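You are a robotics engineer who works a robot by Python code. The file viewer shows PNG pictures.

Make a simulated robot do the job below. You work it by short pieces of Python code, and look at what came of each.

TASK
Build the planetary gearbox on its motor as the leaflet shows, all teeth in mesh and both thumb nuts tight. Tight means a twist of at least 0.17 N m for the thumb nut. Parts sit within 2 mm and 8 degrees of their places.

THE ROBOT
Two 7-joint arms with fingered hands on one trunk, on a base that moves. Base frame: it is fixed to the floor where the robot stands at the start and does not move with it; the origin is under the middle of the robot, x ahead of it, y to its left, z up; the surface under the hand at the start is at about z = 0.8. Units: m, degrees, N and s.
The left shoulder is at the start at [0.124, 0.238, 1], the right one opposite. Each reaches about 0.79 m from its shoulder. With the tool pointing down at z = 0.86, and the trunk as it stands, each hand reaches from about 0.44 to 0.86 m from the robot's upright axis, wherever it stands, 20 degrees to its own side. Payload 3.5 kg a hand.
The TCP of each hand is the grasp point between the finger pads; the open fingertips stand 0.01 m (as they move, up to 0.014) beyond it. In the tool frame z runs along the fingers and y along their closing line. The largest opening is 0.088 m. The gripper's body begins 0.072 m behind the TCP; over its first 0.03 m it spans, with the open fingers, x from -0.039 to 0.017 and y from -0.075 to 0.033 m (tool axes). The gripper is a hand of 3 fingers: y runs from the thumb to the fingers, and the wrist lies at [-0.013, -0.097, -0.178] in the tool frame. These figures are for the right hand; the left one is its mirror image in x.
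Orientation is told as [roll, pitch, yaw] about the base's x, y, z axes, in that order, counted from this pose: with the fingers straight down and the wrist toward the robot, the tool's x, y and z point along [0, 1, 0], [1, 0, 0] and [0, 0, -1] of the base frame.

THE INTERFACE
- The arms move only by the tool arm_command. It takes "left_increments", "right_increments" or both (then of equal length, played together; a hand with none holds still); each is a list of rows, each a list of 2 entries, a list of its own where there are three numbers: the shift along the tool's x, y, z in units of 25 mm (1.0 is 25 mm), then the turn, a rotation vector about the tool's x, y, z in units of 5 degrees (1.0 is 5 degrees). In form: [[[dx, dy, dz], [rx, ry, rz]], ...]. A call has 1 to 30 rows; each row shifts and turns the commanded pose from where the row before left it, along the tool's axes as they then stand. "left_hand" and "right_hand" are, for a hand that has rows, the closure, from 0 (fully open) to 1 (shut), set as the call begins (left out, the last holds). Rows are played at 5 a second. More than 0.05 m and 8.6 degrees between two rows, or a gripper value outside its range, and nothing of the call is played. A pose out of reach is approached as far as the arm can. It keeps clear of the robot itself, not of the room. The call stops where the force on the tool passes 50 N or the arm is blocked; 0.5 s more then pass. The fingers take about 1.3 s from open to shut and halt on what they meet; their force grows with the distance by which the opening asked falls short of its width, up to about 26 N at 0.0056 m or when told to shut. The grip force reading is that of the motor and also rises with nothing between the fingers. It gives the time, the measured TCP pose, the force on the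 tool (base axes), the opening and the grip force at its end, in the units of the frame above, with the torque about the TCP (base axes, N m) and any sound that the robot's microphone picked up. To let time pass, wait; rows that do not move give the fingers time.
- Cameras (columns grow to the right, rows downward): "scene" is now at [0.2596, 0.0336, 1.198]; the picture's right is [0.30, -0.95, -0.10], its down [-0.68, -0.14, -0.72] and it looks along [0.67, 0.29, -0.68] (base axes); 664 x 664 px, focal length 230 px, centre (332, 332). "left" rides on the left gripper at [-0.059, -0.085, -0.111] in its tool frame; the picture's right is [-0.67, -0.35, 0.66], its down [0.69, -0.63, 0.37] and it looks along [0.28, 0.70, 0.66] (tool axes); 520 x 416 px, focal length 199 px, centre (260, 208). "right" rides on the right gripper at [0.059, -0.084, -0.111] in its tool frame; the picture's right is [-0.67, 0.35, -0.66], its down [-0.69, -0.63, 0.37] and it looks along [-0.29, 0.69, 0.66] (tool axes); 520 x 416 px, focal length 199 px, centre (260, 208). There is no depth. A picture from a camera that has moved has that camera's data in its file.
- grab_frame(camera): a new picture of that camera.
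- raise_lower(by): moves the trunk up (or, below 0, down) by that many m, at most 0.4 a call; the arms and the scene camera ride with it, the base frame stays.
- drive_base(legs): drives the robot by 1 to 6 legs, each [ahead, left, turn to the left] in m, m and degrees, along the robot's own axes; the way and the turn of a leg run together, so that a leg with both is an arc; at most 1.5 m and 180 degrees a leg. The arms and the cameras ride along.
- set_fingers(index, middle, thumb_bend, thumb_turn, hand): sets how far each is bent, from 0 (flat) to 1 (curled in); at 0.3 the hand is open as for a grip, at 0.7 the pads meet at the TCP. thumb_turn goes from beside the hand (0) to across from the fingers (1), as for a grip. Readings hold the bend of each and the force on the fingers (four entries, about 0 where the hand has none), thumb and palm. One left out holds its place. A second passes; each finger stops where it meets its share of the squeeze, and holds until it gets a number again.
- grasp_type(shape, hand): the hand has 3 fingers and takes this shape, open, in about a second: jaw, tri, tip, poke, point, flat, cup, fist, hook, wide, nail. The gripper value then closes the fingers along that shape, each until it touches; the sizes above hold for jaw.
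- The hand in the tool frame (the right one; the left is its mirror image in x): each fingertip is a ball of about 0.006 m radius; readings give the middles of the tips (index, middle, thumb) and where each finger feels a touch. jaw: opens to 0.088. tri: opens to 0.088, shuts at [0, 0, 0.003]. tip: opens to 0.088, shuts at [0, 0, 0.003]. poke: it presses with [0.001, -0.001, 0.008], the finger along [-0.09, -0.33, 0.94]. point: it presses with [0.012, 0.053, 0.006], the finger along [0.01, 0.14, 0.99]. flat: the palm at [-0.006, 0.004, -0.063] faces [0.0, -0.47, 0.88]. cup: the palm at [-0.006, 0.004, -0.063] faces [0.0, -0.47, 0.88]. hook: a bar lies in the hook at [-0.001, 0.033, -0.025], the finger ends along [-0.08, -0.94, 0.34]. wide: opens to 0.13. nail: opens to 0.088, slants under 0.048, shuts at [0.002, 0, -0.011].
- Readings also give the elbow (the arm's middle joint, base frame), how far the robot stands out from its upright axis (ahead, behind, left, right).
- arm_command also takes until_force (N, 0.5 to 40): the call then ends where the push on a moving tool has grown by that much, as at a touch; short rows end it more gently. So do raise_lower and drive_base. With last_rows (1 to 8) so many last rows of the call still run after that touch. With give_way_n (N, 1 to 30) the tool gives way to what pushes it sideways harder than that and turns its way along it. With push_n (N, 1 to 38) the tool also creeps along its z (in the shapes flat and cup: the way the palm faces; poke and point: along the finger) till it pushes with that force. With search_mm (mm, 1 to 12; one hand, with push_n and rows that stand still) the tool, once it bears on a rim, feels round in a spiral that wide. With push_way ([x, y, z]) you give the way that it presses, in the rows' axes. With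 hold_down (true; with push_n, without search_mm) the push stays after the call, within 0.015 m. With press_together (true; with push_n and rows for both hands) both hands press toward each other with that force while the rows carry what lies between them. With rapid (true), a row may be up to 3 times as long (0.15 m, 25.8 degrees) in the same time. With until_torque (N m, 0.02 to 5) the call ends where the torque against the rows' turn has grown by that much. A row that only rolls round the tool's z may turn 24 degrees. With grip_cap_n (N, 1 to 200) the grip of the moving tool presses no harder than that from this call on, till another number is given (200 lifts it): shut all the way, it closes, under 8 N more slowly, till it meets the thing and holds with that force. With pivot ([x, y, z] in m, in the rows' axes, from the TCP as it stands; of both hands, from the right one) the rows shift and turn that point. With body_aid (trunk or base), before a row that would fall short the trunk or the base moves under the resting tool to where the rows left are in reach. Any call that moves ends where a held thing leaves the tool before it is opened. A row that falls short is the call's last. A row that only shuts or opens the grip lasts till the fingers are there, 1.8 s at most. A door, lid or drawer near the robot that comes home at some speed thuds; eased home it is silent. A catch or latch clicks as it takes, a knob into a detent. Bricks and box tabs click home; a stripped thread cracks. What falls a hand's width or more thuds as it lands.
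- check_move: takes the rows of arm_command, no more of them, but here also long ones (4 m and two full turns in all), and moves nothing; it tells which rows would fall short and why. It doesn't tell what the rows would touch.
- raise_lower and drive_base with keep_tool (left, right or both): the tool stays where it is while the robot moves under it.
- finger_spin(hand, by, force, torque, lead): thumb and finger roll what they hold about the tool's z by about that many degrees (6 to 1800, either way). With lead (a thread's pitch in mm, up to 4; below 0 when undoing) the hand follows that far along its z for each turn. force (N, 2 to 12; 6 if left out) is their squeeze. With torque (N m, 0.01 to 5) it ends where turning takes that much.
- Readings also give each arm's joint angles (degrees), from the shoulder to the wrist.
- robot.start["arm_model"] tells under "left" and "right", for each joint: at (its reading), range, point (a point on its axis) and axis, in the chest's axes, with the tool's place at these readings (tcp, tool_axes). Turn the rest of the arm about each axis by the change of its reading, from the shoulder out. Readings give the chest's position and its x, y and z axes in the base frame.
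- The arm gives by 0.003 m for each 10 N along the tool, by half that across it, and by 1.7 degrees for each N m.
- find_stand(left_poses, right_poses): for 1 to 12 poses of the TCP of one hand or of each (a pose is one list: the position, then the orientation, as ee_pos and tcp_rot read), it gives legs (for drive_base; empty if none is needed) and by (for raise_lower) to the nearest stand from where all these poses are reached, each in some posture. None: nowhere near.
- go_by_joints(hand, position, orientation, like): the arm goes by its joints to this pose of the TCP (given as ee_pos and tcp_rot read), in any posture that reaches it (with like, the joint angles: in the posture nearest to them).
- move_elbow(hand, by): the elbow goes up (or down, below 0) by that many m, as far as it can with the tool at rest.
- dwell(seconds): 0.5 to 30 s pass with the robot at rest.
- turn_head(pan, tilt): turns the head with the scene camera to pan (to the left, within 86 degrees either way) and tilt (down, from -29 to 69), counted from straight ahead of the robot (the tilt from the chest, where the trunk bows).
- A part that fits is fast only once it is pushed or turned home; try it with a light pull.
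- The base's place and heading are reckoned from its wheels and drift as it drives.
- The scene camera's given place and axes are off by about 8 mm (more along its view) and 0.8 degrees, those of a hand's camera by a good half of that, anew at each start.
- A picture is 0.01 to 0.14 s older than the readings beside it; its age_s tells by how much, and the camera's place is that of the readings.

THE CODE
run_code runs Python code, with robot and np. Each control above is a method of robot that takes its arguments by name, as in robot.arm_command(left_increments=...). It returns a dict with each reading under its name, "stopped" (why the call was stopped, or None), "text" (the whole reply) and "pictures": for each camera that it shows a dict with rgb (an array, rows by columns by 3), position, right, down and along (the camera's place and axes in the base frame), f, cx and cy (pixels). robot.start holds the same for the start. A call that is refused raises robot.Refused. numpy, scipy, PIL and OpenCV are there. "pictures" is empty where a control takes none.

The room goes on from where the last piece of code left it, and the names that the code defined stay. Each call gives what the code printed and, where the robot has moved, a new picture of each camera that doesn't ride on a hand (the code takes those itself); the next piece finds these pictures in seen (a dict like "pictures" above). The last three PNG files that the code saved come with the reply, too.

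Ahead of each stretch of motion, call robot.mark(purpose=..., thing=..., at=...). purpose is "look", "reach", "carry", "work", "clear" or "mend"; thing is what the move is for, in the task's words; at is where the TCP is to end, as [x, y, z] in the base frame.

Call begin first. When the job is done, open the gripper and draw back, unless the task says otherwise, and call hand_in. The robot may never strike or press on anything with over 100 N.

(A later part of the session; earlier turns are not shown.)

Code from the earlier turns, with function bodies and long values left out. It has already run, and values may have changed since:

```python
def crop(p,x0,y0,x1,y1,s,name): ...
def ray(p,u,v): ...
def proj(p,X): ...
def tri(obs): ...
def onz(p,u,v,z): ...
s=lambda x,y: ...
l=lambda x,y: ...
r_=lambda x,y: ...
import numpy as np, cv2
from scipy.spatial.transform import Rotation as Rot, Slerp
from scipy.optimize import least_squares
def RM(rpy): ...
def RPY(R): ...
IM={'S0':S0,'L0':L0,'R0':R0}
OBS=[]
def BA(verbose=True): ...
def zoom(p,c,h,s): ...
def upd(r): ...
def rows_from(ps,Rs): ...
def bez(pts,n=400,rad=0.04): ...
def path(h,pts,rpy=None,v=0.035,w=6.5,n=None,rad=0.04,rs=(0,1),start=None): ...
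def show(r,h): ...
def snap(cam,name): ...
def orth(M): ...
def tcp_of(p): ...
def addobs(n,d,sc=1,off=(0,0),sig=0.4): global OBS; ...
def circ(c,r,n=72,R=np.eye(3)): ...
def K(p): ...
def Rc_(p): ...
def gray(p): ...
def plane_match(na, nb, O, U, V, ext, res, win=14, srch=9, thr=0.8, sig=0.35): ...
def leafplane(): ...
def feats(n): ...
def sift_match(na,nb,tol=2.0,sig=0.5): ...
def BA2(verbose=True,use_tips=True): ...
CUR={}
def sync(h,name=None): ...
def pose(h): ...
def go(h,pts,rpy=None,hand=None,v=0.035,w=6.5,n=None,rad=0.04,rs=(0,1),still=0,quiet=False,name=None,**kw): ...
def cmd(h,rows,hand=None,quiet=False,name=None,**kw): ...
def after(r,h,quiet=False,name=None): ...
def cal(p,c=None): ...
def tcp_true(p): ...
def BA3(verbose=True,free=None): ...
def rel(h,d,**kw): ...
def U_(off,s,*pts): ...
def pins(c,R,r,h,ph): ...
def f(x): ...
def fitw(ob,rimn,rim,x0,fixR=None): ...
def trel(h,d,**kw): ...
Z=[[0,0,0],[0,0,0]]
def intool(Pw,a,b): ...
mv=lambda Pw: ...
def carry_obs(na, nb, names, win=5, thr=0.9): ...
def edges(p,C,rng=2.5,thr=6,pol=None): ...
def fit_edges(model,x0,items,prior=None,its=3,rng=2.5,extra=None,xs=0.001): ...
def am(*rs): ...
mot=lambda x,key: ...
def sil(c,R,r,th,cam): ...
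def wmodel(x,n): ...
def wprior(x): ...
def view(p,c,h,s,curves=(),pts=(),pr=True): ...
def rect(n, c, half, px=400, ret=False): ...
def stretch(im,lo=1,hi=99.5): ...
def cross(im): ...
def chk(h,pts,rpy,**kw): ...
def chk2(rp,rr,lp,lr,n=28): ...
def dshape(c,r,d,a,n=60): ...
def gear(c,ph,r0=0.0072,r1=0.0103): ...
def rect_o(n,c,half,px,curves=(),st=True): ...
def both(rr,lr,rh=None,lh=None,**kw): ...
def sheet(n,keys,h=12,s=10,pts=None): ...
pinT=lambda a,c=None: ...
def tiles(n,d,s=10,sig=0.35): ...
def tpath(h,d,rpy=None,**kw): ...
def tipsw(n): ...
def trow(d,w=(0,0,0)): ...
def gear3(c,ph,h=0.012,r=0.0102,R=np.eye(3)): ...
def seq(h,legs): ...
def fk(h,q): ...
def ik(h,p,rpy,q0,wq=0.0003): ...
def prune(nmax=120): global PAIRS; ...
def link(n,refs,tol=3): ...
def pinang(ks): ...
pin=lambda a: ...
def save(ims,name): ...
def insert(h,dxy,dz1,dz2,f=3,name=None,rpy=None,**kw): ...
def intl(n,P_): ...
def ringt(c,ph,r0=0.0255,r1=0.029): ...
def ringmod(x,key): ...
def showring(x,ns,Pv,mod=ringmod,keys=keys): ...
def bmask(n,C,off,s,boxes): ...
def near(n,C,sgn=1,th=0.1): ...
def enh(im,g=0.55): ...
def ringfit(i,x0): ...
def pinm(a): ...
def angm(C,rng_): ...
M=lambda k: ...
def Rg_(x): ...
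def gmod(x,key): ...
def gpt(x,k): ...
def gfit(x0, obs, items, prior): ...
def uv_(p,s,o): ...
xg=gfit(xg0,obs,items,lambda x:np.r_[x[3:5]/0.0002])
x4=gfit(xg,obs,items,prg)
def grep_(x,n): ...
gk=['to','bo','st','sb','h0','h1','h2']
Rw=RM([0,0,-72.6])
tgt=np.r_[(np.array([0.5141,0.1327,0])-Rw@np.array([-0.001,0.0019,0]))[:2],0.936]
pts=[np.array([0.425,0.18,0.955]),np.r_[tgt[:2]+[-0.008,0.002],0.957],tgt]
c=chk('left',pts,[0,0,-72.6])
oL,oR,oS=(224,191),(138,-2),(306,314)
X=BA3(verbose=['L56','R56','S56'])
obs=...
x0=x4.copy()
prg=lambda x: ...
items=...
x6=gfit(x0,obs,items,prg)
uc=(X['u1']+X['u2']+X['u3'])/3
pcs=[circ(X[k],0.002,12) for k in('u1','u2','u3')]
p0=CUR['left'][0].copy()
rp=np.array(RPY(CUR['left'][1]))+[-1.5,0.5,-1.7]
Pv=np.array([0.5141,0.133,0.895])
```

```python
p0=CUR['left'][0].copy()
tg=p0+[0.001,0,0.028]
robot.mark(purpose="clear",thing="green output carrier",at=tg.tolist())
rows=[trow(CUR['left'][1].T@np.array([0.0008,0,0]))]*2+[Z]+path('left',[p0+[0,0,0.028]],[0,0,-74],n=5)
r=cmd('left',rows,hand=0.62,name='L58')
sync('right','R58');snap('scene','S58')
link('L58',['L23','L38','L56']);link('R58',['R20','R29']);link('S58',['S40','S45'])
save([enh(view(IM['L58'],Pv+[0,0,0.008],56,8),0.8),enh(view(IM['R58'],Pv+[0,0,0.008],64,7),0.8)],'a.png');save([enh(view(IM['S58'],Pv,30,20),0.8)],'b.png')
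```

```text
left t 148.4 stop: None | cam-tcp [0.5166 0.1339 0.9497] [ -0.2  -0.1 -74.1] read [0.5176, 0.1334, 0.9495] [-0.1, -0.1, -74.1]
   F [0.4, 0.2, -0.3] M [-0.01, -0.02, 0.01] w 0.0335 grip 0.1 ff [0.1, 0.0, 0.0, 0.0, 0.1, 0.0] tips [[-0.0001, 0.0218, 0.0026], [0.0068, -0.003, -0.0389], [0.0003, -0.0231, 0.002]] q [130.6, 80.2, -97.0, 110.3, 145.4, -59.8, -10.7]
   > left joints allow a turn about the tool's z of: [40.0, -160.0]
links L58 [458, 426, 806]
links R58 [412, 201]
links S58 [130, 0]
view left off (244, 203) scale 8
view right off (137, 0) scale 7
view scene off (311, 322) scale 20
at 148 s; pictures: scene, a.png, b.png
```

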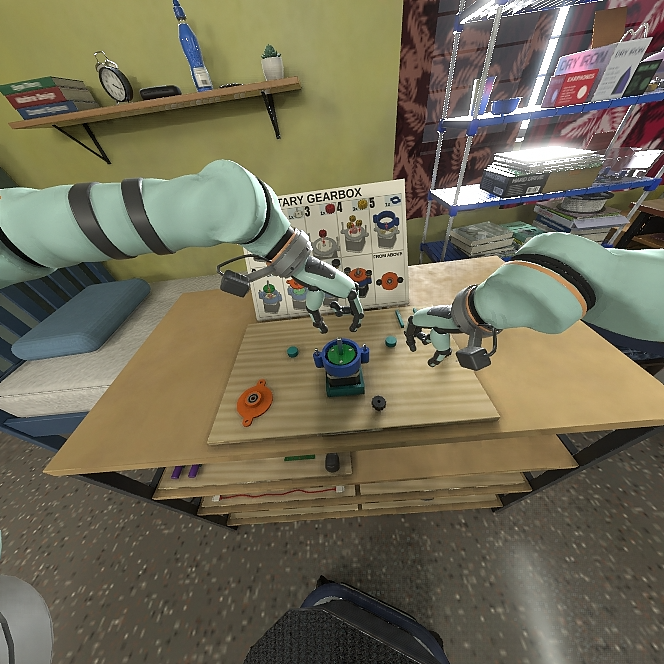

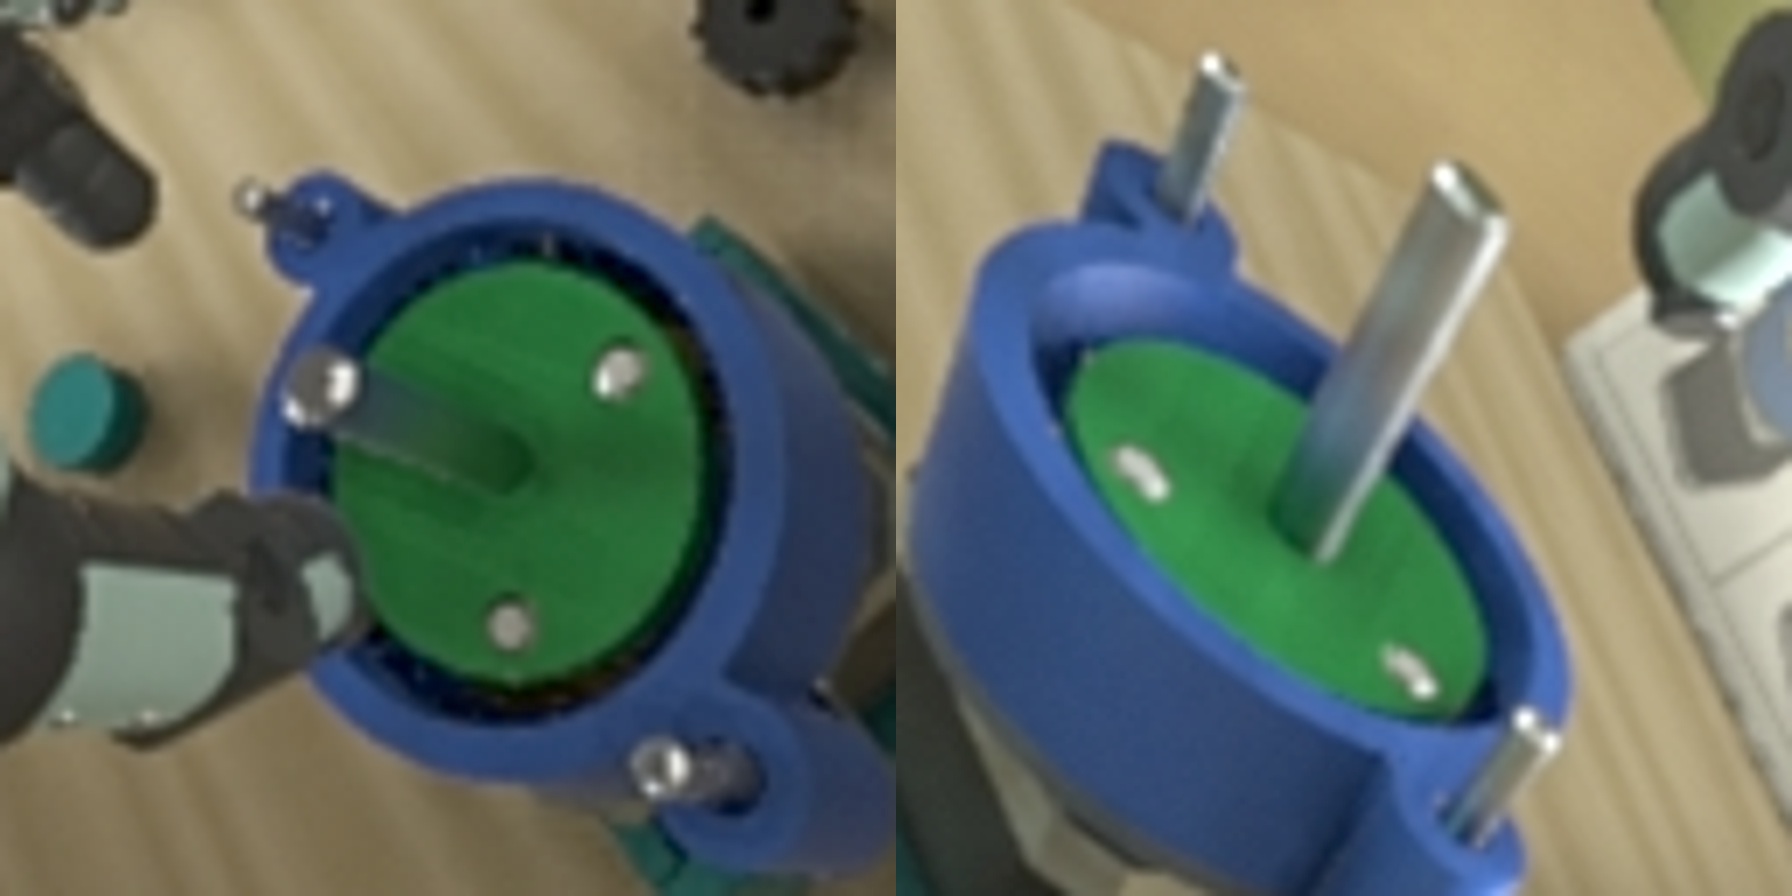

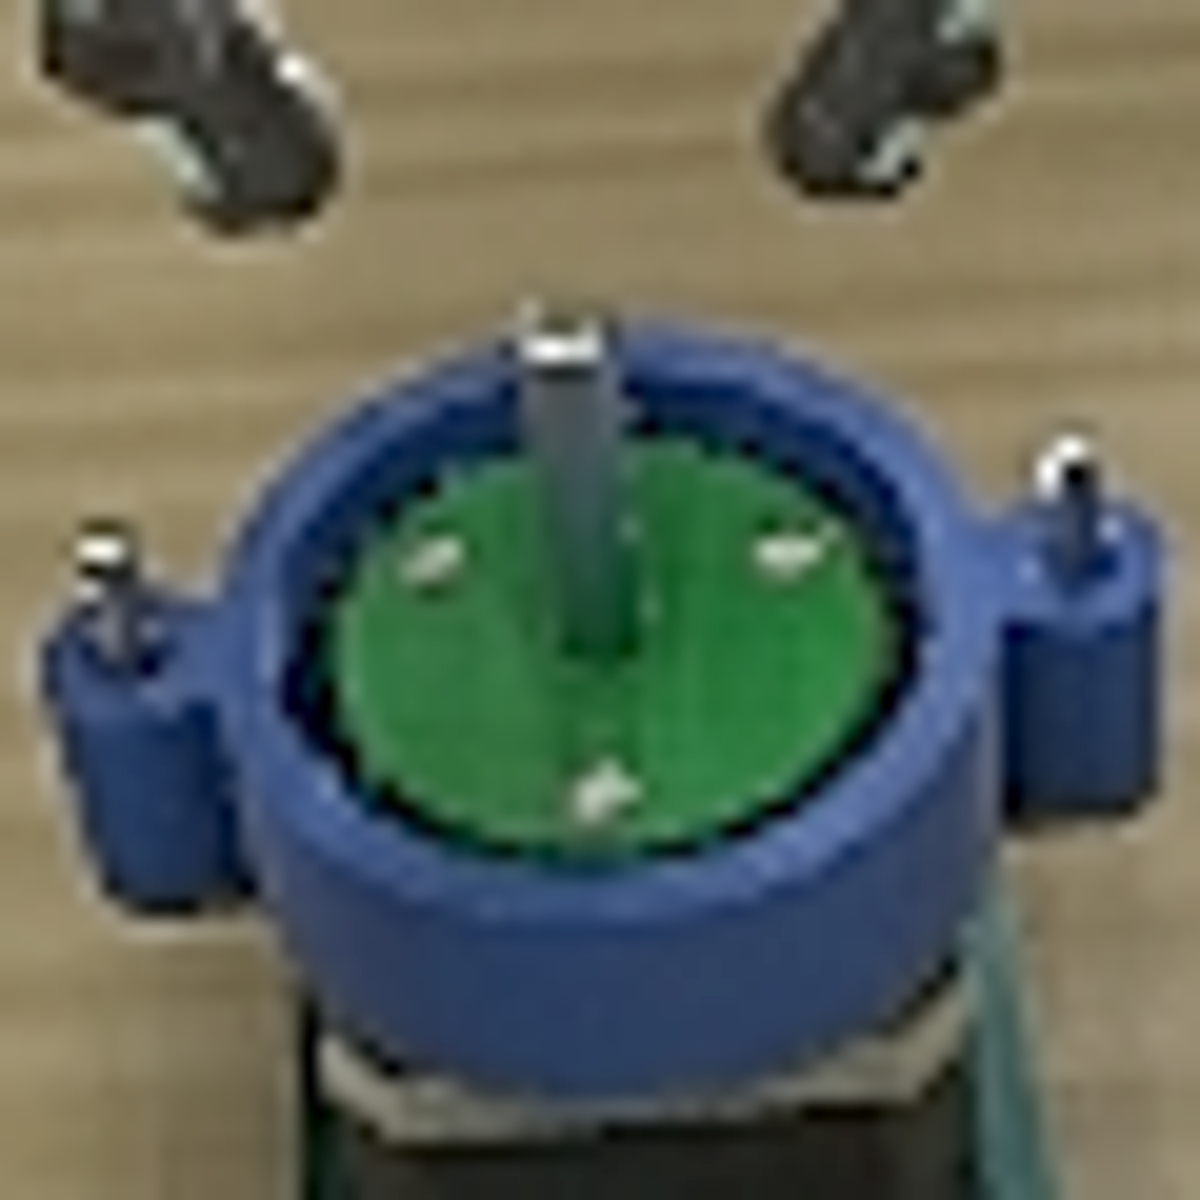

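```python
oL,oR,oS=(244,203),(137,0),(311,322)
addobs('L58',{'sL':(662,768),'sR':(252,200),'oT':(320,386),'v3':(620,376),'v1':(511,626)},8,oL,0.4)
addobs('R58',{'sL':(1222-896,70),'sR':(1536-896,724),'oT':(1468-896,196),'v3':(1142-896,471),'v2':(1410-896,671)},7,oR,0.4)
addobs('S58',{'sL':(103,550),'sR':(1070,460),'oT':(567,335),'v1':(432,560),'v2':(790,552),'v3':(603,795)},20,oS,0.5)
X=BA3(verbose=['L58','R58','S58'])
for k in ('oT','v1','v2','v3','sL','sR','cover','covF','covN'): print(k,X[k])
cvp=X['cover']
save([enh(view(IM['S58'],cvp,30,15,[],[X[k] for k in('cover','covF','covN')]),0.8),enh(view(IM['L51'],cvp,75,6,[],[X[k] for k in('cover','covF','covN')]),0.8)],'a.png')
print(sorted(set(o[0] for o in OBS if o[1] in('cover','covF','covN'))))
p0=CUR['left'][0]
for yw in (20,10,0,-20,-40,-60,-76,-90,-100):
    print(yw,chk('left',[p0+[-0.02,0.03,0.01],np.r_[cvp[:2],0.90],np.r_[cvp[:2],0.826]],[0,0,yw])[:150])
```

```text
scene [ 2.8 -2.3  4.2] [ 0.17 -0.79 -0.42] sd [0.6 0.9 0.8] [0.07 0.08 0.06]
left [-1.5 -0.7 -0.9] [ 0.5   0.41 -0.28] sd [0.6 0.4 0.6] [0.05 0.05 0.05]
right [4.1 0.4 4.5] [ 0.15 -0.26  0.4 ] sd [0.6 0.4 0.6] [0.05 0.05 0.05]
dz -0.0001 named rms 0.36011709847537426 pairs 15254 0.207389265191555 tips [-0.2 -0.4  0.3  0.  -0.1 -0.2  0.2  0.7  0.3  0.3 -0.6 -0.8 -0.5  0.8  0.4  0.  -1.  -0.4 -0.6 -1.7]
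  L58 [ 0.3 -0.7  0.7] [0.07 0.01 0.03] [0.5169 0.1334 0.9504]
  R58 [ 0.3 -0.5  0.3] [-0.02  0.12  0.09] [0.5548 0.0003 0.8792]
  S58 [-0.2  0.2  0.2] [ 0.   -0.05 -0.05] 
oT [0.5134 0.1325 0.9304]
v1 [0.5183 0.1502 0.8931]
v2 [0.5267 0.1196 0.8922]
v3 [0.4971 0.1284 0.8918]
sL [0.4996 0.1711 0.9102]
sR [0.5289 0.0945 0.9104]
cover [0.4246 0.2851 0.8253]
covF [0.4651 0.2949 0.8164]
covN [0.385  0.2755 0.8165]
view scene off (223, 369) scale 15
view left off (238, 322) scale 6
['L0', 'L15', 'L16', 'L18', 'L19', 'L20', 'R15', 'S0', 'S15', 'S16', 'S18', 'S19', 'S20', 'S23', 'S24']
20 every row is in reach
10 every row is in reach
0 every row is in reach
-20 every row is in reach
-40 every row is in reach
-60 every row is in reach
-76 every row is in reach
-90 every row is in reach
-100 every row is in reach
at 148 s; pictures: scene, a.png
```

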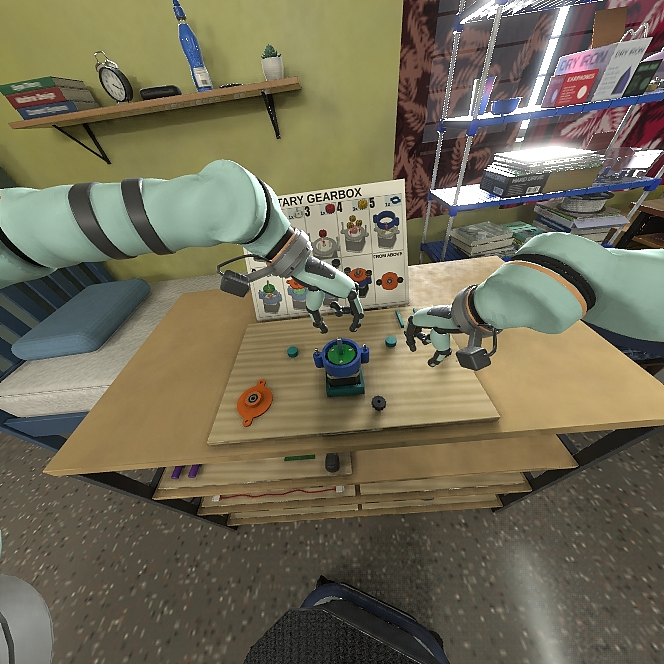

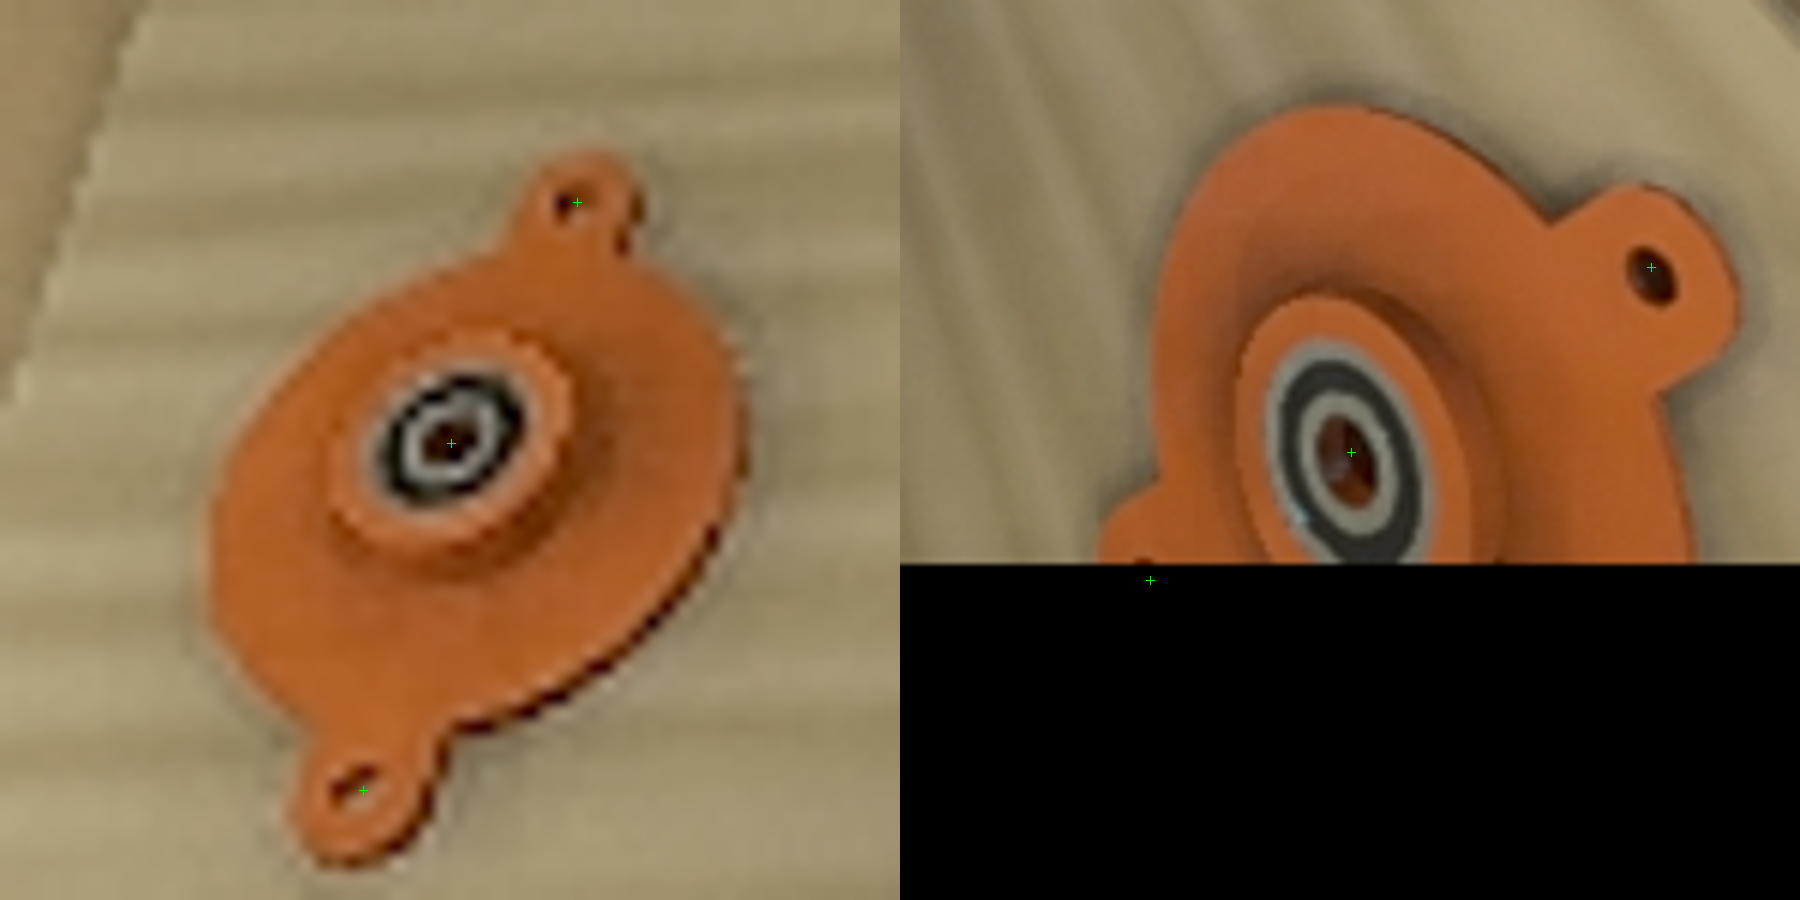

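```python
p0,R0_=CUR['left']
hv=np.r_[cvp[:2],0.848]
pts=[p0+[-0.03,0.05,0.006],np.r_[cvp[:2]+[0.008,-0.012],0.90],hv]
# whole sequence check
r1=path('left',pts[:2]+[np.r_[cvp[:2],0.826]],[0,0,-15],n=10)
r2=path('left',[np.array([0.44,0.26,0.95]),np.array([0.514,0.133,0.962]),np.array([0.514,0.133,0.91])],[0,0,-97.7],n=19,start=(np.r_[cvp[:2],0.826],RM([0,0,-15])),rs=(0.1,0.7))
c=robot.check_move(left_increments=r1+r2)['text'].split('\n')[0];print(c)
if c.startswith('every'):
    robot.mark(purpose="reach",thing="orange cover",at=[cvp[0],cvp[1],0.827])
    r=go('left',pts,[0,0,-15],hand=0.54,name='L59')
    snap('scene','S59')
    link('L59',['L15','L16','L18','L19','L20','L24','L27','L50']);link('S59',['S40','S45'])
    kk=[X[k] for k in('cover','covF','covN')]
    save([enh(view(IM['L59'],cvp,64,7,[],kk),0.8),enh(view(IM['S59'],cvp,32,14,[],kk),0.8)],'w.png')
```

```text
every row is in reach
left t 152.6 stop: None | cam-tcp [0.4249 0.2849 0.8458] [ -0.2  -0.3 -15. ] read [0.4246, 0.2841, 0.8463] [-0.2, -0.5, -15.1]
   F [0.7, -0.5, 0.0] M [0.02, 0.02, 0.0] w 0.0403 grip 0.0 ff [0.0, 0.0, 0.1, 0.0, 0.0, 0.0] tips [[-0.0002, 0.0255, 0.0036], [0.0068, -0.003, -0.0389], [-0.0008, -0.0271, 0.0016]] q [6.8, 89.6, 20.7, 143.6, 93.5, -79.7, 67.3]
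   > left joints allow a turn about the tool's z of: [100.0, 0.0]
links L59 [281, 269, 262, 261, 22, 1, 26, 280]
links S59 [0, 56]
view left off (217, 191) scale 7
view scene off (222, 367) scale 14
at 153 s; pictures: scene, w.png
```

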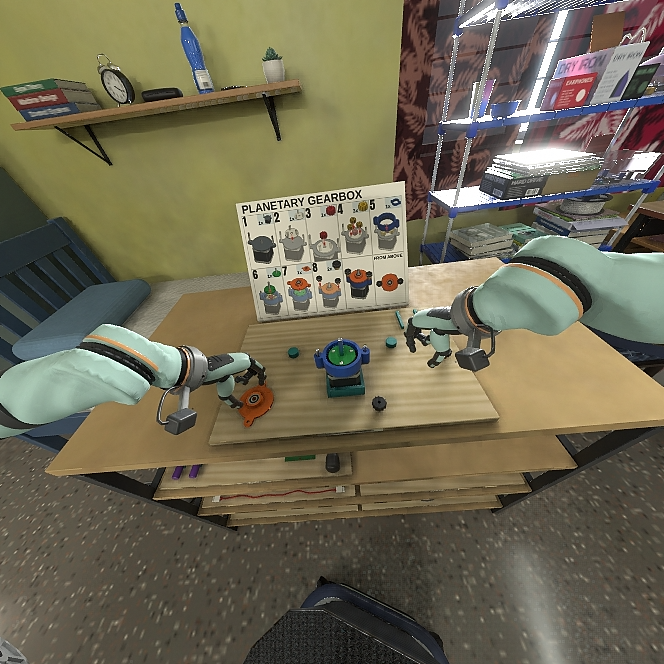

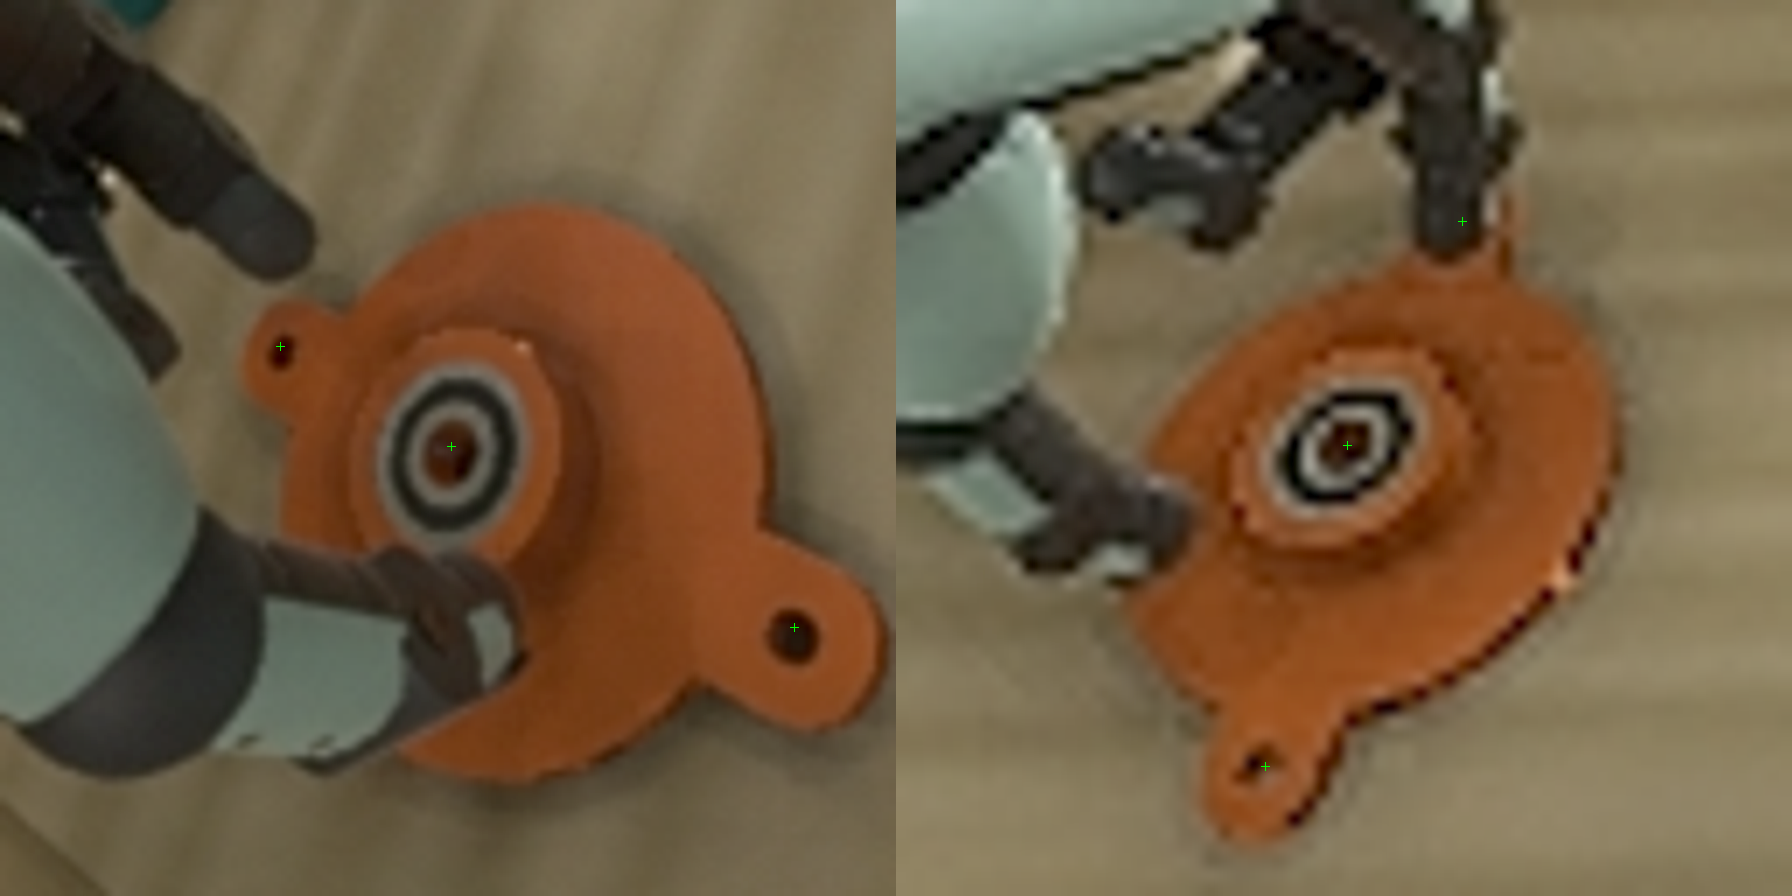

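```python
oL,oS=(217,191),(222,367)
addobs('L59',{'cover':(451,452),'covF':(281,352),'covN':(794,636)},7,oL,0.3)
addobs('S59',{'cover':(1347-896,446),'covN':(1260-896,765)},14,oS,0.4)
addobs('L51',{'cover':(1348-900,461),'covN':(1651-900,276)},6,(238,322),0.4)
addobs('S58',{'cover':(452,441),'covF':(577,201),'covN':(358,788)},15,(223,369),0.4)
X=BA3(verbose=['L59'])
for k in ('cover','covF','covN'): print(k,X[k],np.round(intl('L59',X[k])*1000,1))
def Rc2(x): return Rot.from_rotvec([x[3]/0.03,x[4]/0.03,0]).as_matrix()@Rot.from_euler('z',x[5]/0.041).as_matrix()
def cmod(x,key):
    # x[:3] centre of plate top; x6 boss height; x7 boss radius; x8 plate radius; x9 thickness
    c=x[:3];R=Rc2(x);z=R[:,2]
    if key=='to': return circ(c,x[8],72,R)
    if key=='bo': return circ(c-z*x[9],x[8],72,R)
    if key=='bt': return circ(c+z*x[6],x[7],48,R)
    if key=='bb': return circ(c,x[7],48,R)
    if key=='r1': return circ(c+z*x[6],x[10],36,R)
    if key=='r2': return circ(c+z*x[6],x[11],36,R)
    if key=='hF': return circ(c+0.041*R[:,0],x[12],20,R)
    if key=='hN': return circ(c-0.041*R[:,0],x[12],20,R)
def cfit(x0,obs,items,prior):
    def fp(x): return np.concatenate([(proj(cal(IM[n]),cmod(x,k).mean(0))-uv)/sg for n,k,uv,sg in obs])
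    x=least_squares(lambda x:np.r_[fp(x),prior(x),(x[6:]-x0[6:])/0.001],x0,x_scale=.001).x
    if items: x=fit_edges(cmod,x,[(n,k,m(cmod(x,k)) if callable(m) else m,None) for n,k,m in items],prior=lambda x:np.r_[fp(x),prior(x)],rng=1.5)
    print('res',np.round(fp(x),1));return x
cc_=(X['covF']+X['covN'])/2
xc0=np.r_[cc_,0,0,np.radians(13.6)*0.041,0.009,0.015,0.034,0.004,0.009,0.006,0.0026]
obs=[(o[0],{'cover':'r1','covF':'hF','covN':'hN'}[o[1]],o[2],o[3]) for o in OBS if o[1] in('cover','covF','covN') and o[0] in('L59','L51','S58','S59','L19','L20','L18')]
items=[('L59','to',lambda C:angm(C,[(-70,-10),(35,60)])),('L59','bo',lambda C:angm(C,[(-140,-90)])),('L59','bt',lambda C:angm(C,[(-150,-20)])),('L59','r1',None),('L59','r2',None),('L59','hN',None),('L59','hF',None),
('S58','to',lambda C:angm(C,[(35,120)])),('S58','r1',None),('S58','bt',lambda C:near('S58',C,1,0.3))]
xc=cfit(xc0,obs,items,lambda x:np.r_[x[3:5]/0.0001,(x[6:]-xc0[6:])/0.002]);print(np.round(xc,4),np.degrees(xc[5]/0.041))
ck=['to','bo','bt','bb','r1','r2','hF','hN']
save([enh(view(IM[n],cvp,h,s,[cmod(xc,k) for k in ck]),0.8) for n,h,s in(('L59',64,7),('S58',30,15))],'w.png')
print(np.round(intl('L59',xc[:3])*1000,1))
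```

```text
scene [ 2.8 -2.4  4.1] [ 0.16 -0.79 -0.4 ] sd [0.6 0.8 0.8] [0.07 0.07 0.06]
left [-1.5 -0.7 -0.8] [ 0.51  0.41 -0.28] sd [0.6 0.4 0.6] [0.05 0.04 0.05]
right [4.1 0.4 4.5] [ 0.16 -0.26  0.41] sd [0.6 0.4 0.6] [0.05 0.05 0.05]
dz -0.0001 named rms 0.35743303639013524 pairs 15959 0.20583158405436172 tips [-0.2 -0.4  0.3  0.  -0.1 -0.2  0.1  0.7  0.2  0.3 -0.6 -0.8 -0.5  0.8  0.4 -0.  -1.  -0.4 -0.6 -1.6]
  L59 [ 0.1 -0.1  0.7] [-0.12 -0.01 -0.01] [0.4251 0.2846 0.8465]
cover [0.4247 0.2853 0.8254] [ 0.7 -0.7 21.1]
covF [0.4652 0.2951 0.8163] [20.8 35.8 30.3]
covN [0.3851 0.2759 0.8166] [-18.7 -36.6  29.8]
   L59 to n 16 med -0.0 mad 0.14
   L59 bo n 10 med 0.03 mad 0.13
   L59 bt n 17 med -0.1 mad 0.19
   L59 r1 n 36 med 0.02 mad 0.11
   L59 r2 n 36 med -0.0 mad 0.1
   L59 hN n 20 med -0.1 mad 0.1
   L59 hF n 20 med 0.12 mad 0.12
   S58 to n 17 med 0.01 mad 0.11
   S58 r1 n 25 med -0.1 mad 0.19
   S58 bt n 19 med 0.2 mad 0.2
res [-1.5 -0.   0.5  0.5 -0.7  0.5 -1.4 -0.2  0.1  0.3 -0.7  0.3 -1.5  0.2 -0.2 -0.  -0.1  0.5  0.4  0.2 -0.5  0.2 -0.2 -0.4  0.2  0.2  1.2 -0.9  0.8 -0.6 -0.1
  0.  -0.5  0.4  0.4  0.1]
[ 0.4249  0.2856  0.8165 -0.      0.      0.0097  0.0084  0.0149  0.0339  0.0005  0.009   0.0062  0.0026] 13.504016458384315
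view left off (218, 191) scale 7
view scene off (223, 369) scale 15
[ 1.1 -0.6 29.9]
at 153 s; pictures: w.png
```

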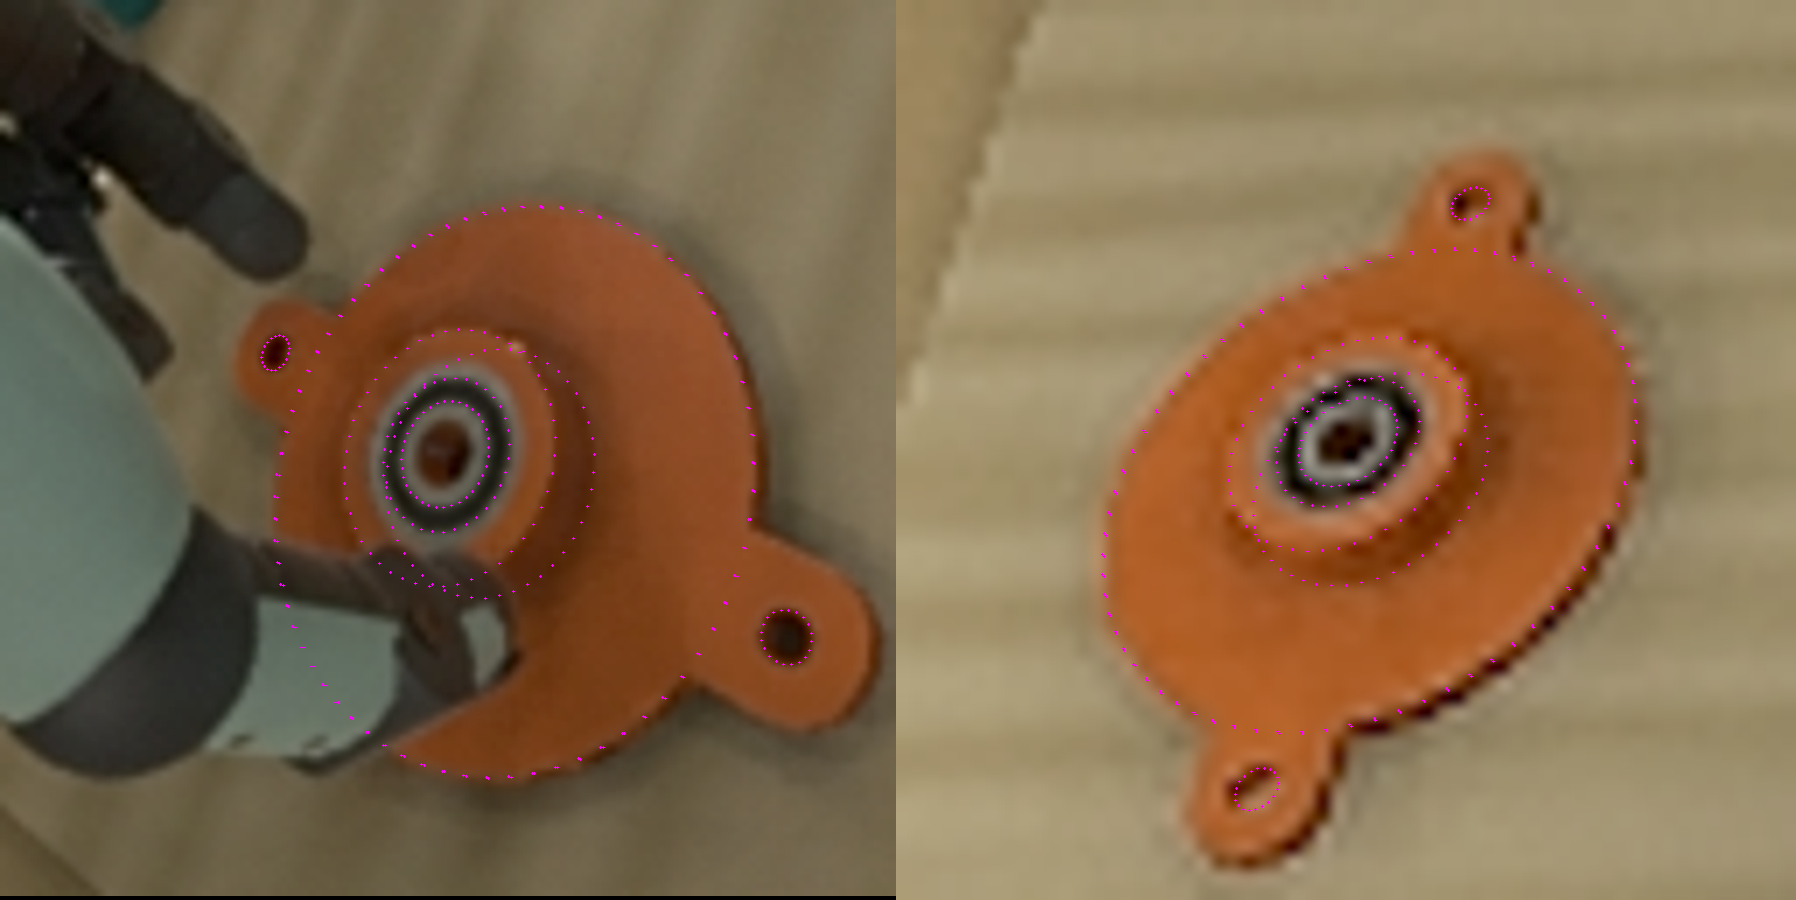

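```python
xc[9]=0.0035
p0=CUR['left'][0].copy();d=CUR['left'][1]@np.array([0.0013,0,0])
r=insert('left',d[:2],0.015,0.007,f=1.5,name='L60',rpy=[0,0,-15])
print(CUR['left'][0]-p0)
snap('scene','S60');link('L60',['L59','L15','L50']);link('S60',['S59'])
save([enh(view(IM[n],cvp,h,s,[cmod(xc,k) for k in ck],tipsw('L60')),0.8) for n,h,s in(('L60',64,7),('S60',30,15))],'w.png')
```

```text
left t 154.8 stop: stopped in row 7 (left hand): the force on the tool changed by as much as was asked; the commanded pose now lies on the row's line, as far along as the tool got | cam-tcp [0.4262 0.284  0.8259] [  0.1  -0.1 -15.1] read [0.4264, 0.2843, 0.8255] [0.3, -0.2, -15.3]
   F [0.2, -0.4, -0.2] M [0.03, 0.0, -0.01] w 0.0403 grip 0.0 ff [0.3, 0.1, 0.0, 0.0, 0.0, 0.1] tips [[-0.0002, 0.0255, 0.0036], [0.0068, -0.003, -0.0389], [-0.0008, -0.0271, 0.0016]] q [7.9, 88.5, 15.3, 143.9, 88.3, -78.4, 67.3]
   > left joints allow a turn about the tool's z of: [110.0, 0.0]
   > stopped in row 7 (left hand): the force on the tool changed by as much as was asked; the commanded pose now lies on the row's line, as far along as the tool got
[ 0.0013 -0.0009 -0.0199]
links L60 [815, 239, 237]
links S60 [1]
view left off (202, 187) scale 7
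view scene off (224, 368) scale 15
at 155 s; pictures: scene, w.png
```

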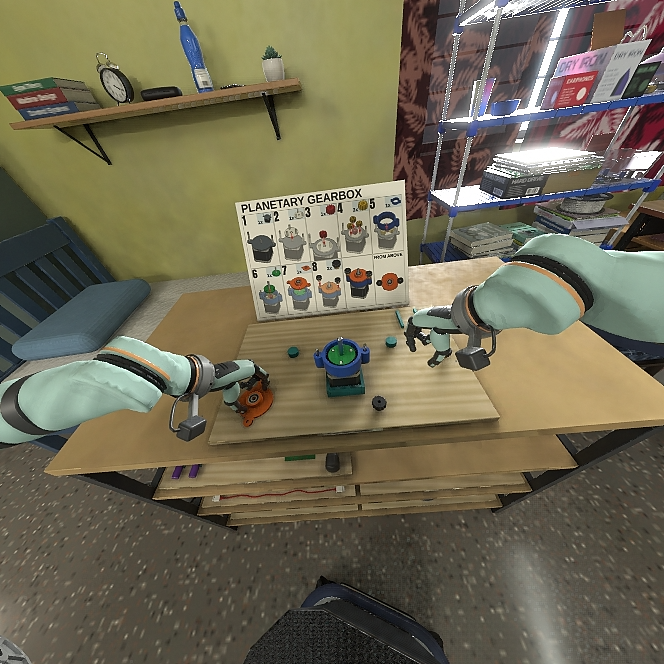

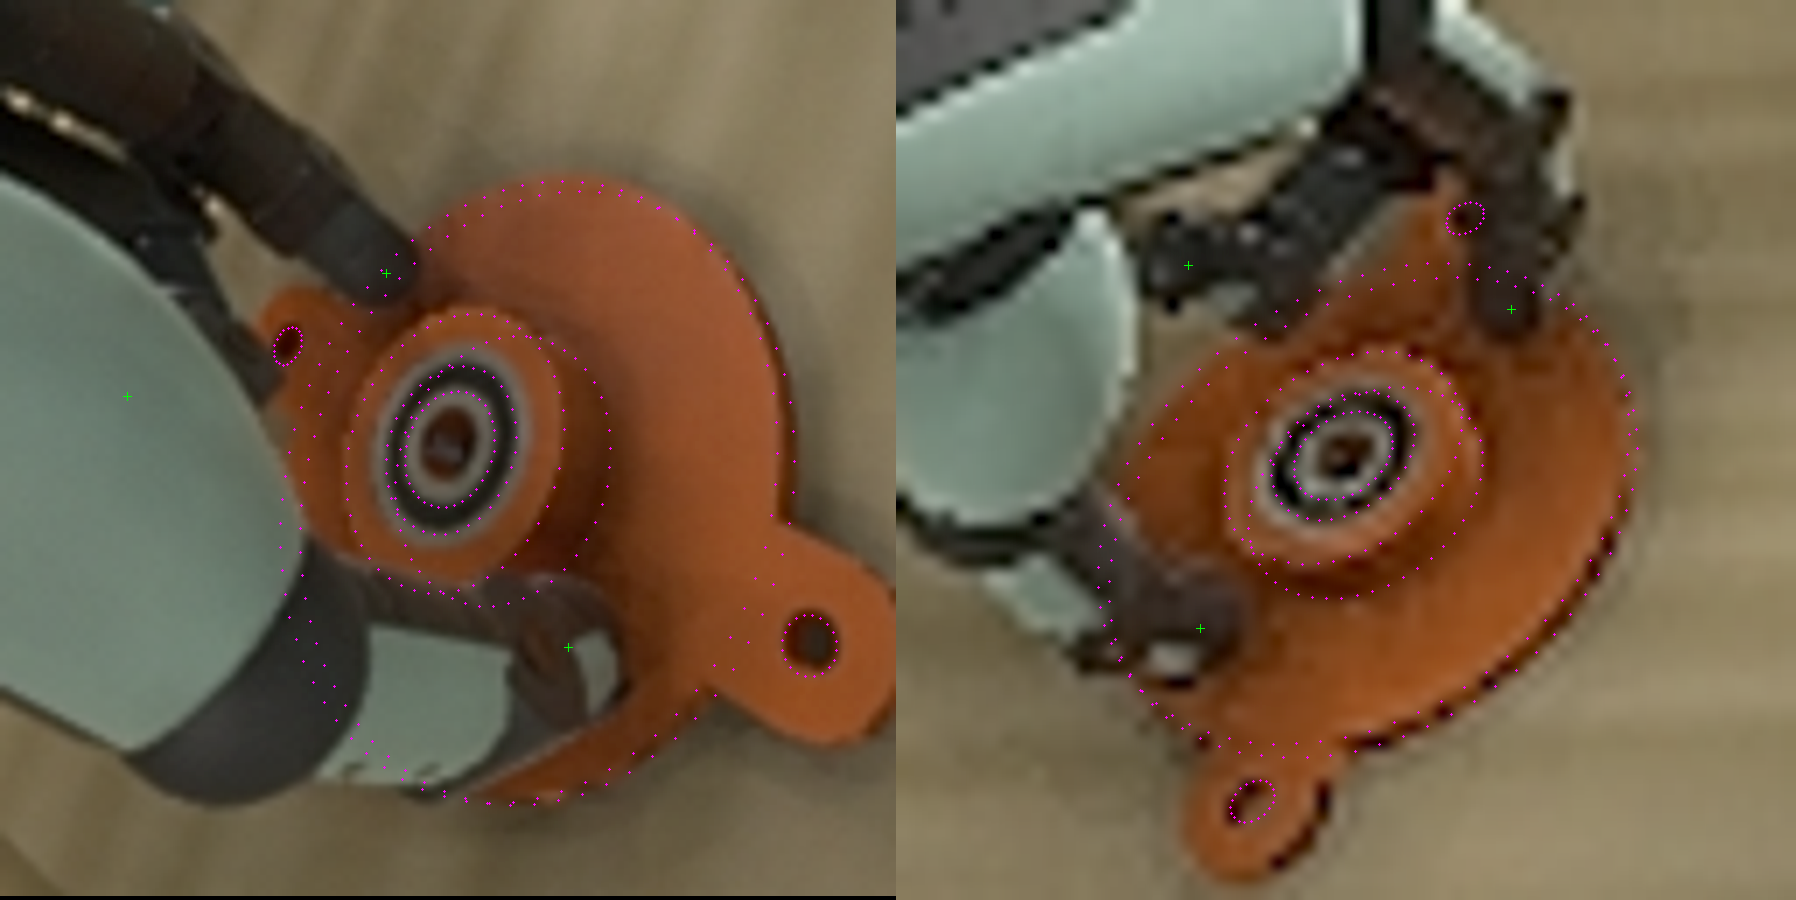

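```python
addobs('L60',{'cover':(450,443),'covF':(289,344),'covN':(811,643)},7,(202,187),0.3)
X=BA3(verbose=['L60'])
for k in ('cover','covF','covN'): print(k,X[k],np.round(intl('L60',X[k])*1000,1))
print(np.round(intl('L60',xc[:3])*1000,1))
```

```text
scene [ 2.8 -2.4  4.1] [ 0.17 -0.79 -0.41] sd [0.6 0.8 0.8] [0.07 0.07 0.06]
left [-1.5 -0.7 -0.8] [ 0.5   0.41 -0.28] sd [0.6 0.4 0.6] [0.05 0.04 0.05]
right [4.1 0.4 4.5] [ 0.16 -0.26  0.41] sd [0.6 0.4 0.6] [0.05 0.05 0.05]
dz -0.0001 named rms 0.35666975269992884 pairs 16320 0.2056135582285188 tips [-0.2 -0.5  0.3  0.  -0.1 -0.2  0.1  0.7  0.3  0.2 -0.6 -0.8 -0.5  0.8  0.4 -0.  -1.  -0.4 -0.6 -1.6]
  L60 [ 0.2  0.4 -0.2] [ 0.04  0.03 -0.04] [0.4264 0.2844 0.8256]
cover [0.4247 0.2852 0.8254] [ 0.4 -1.8  0.3]
covF [0.4653 0.2952 0.816 ] [20.5 34.8  9.7]
covN [0.3851 0.2759 0.8165] [-19.  -37.7   9. ]
[ 0.7 -1.7  9.1]
at 155 s; pictures: none, as the robot has not moved
```

```python
rows=[trow([0.0004,-0.0006,0])]*2+[Z]*6
r=cmd('left',rows,hand=1.0,grip_cap_n=7,name='L61')
snap('scene','S61');link('L61',['L59','L15','L50'])
save([enh(view(IM[n],cvp,h,s,[cmod(xc,k) for k in ck],tipsw('L61')),0.8) for n,h,s in(('L61',64,7),('S61',30,15))],'w.png')
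```

```text
left t 157.0 stop: None | cam-tcp [0.426  0.2869 0.8264] [  0.2  -0.1 -15. ] read [0.4238, 0.2863, 0.8258] [0.3, -0.1, -15.3]
   F [-0.8, -0.1, 1.1] M [-0.02, 0.0, -0.03] w 0.025 grip 7.1 ff [6.4, 0.0, 0.1, 0.1, 6.1, 0.1] tips [[-0.0003, 0.0181, 0.0032], [0.0062, -0.0024, -0.0477], [0.0001, -0.0197, 0.0027]] q [6.4, 87.8, 17.0, 143.9, 88.8, -78.8, 66.7]
   > left_mean force: [0.24, 0.04, -0.02]
   > left_touch: [[-0.0012, 0.0138, 0.0041], -, [0.0005, -0.0155, 0.002]]
   > right_mean force: [-0.05, -0.09, 0.27]
   > left joints allow a turn about the tool's z of: [110.0, 0.0]
links L61 [809, 252, 238]
view left off (205, 184) scale 7
view scene off (224, 368) scale 15
at 157 s; pictures: scene, w.png
```

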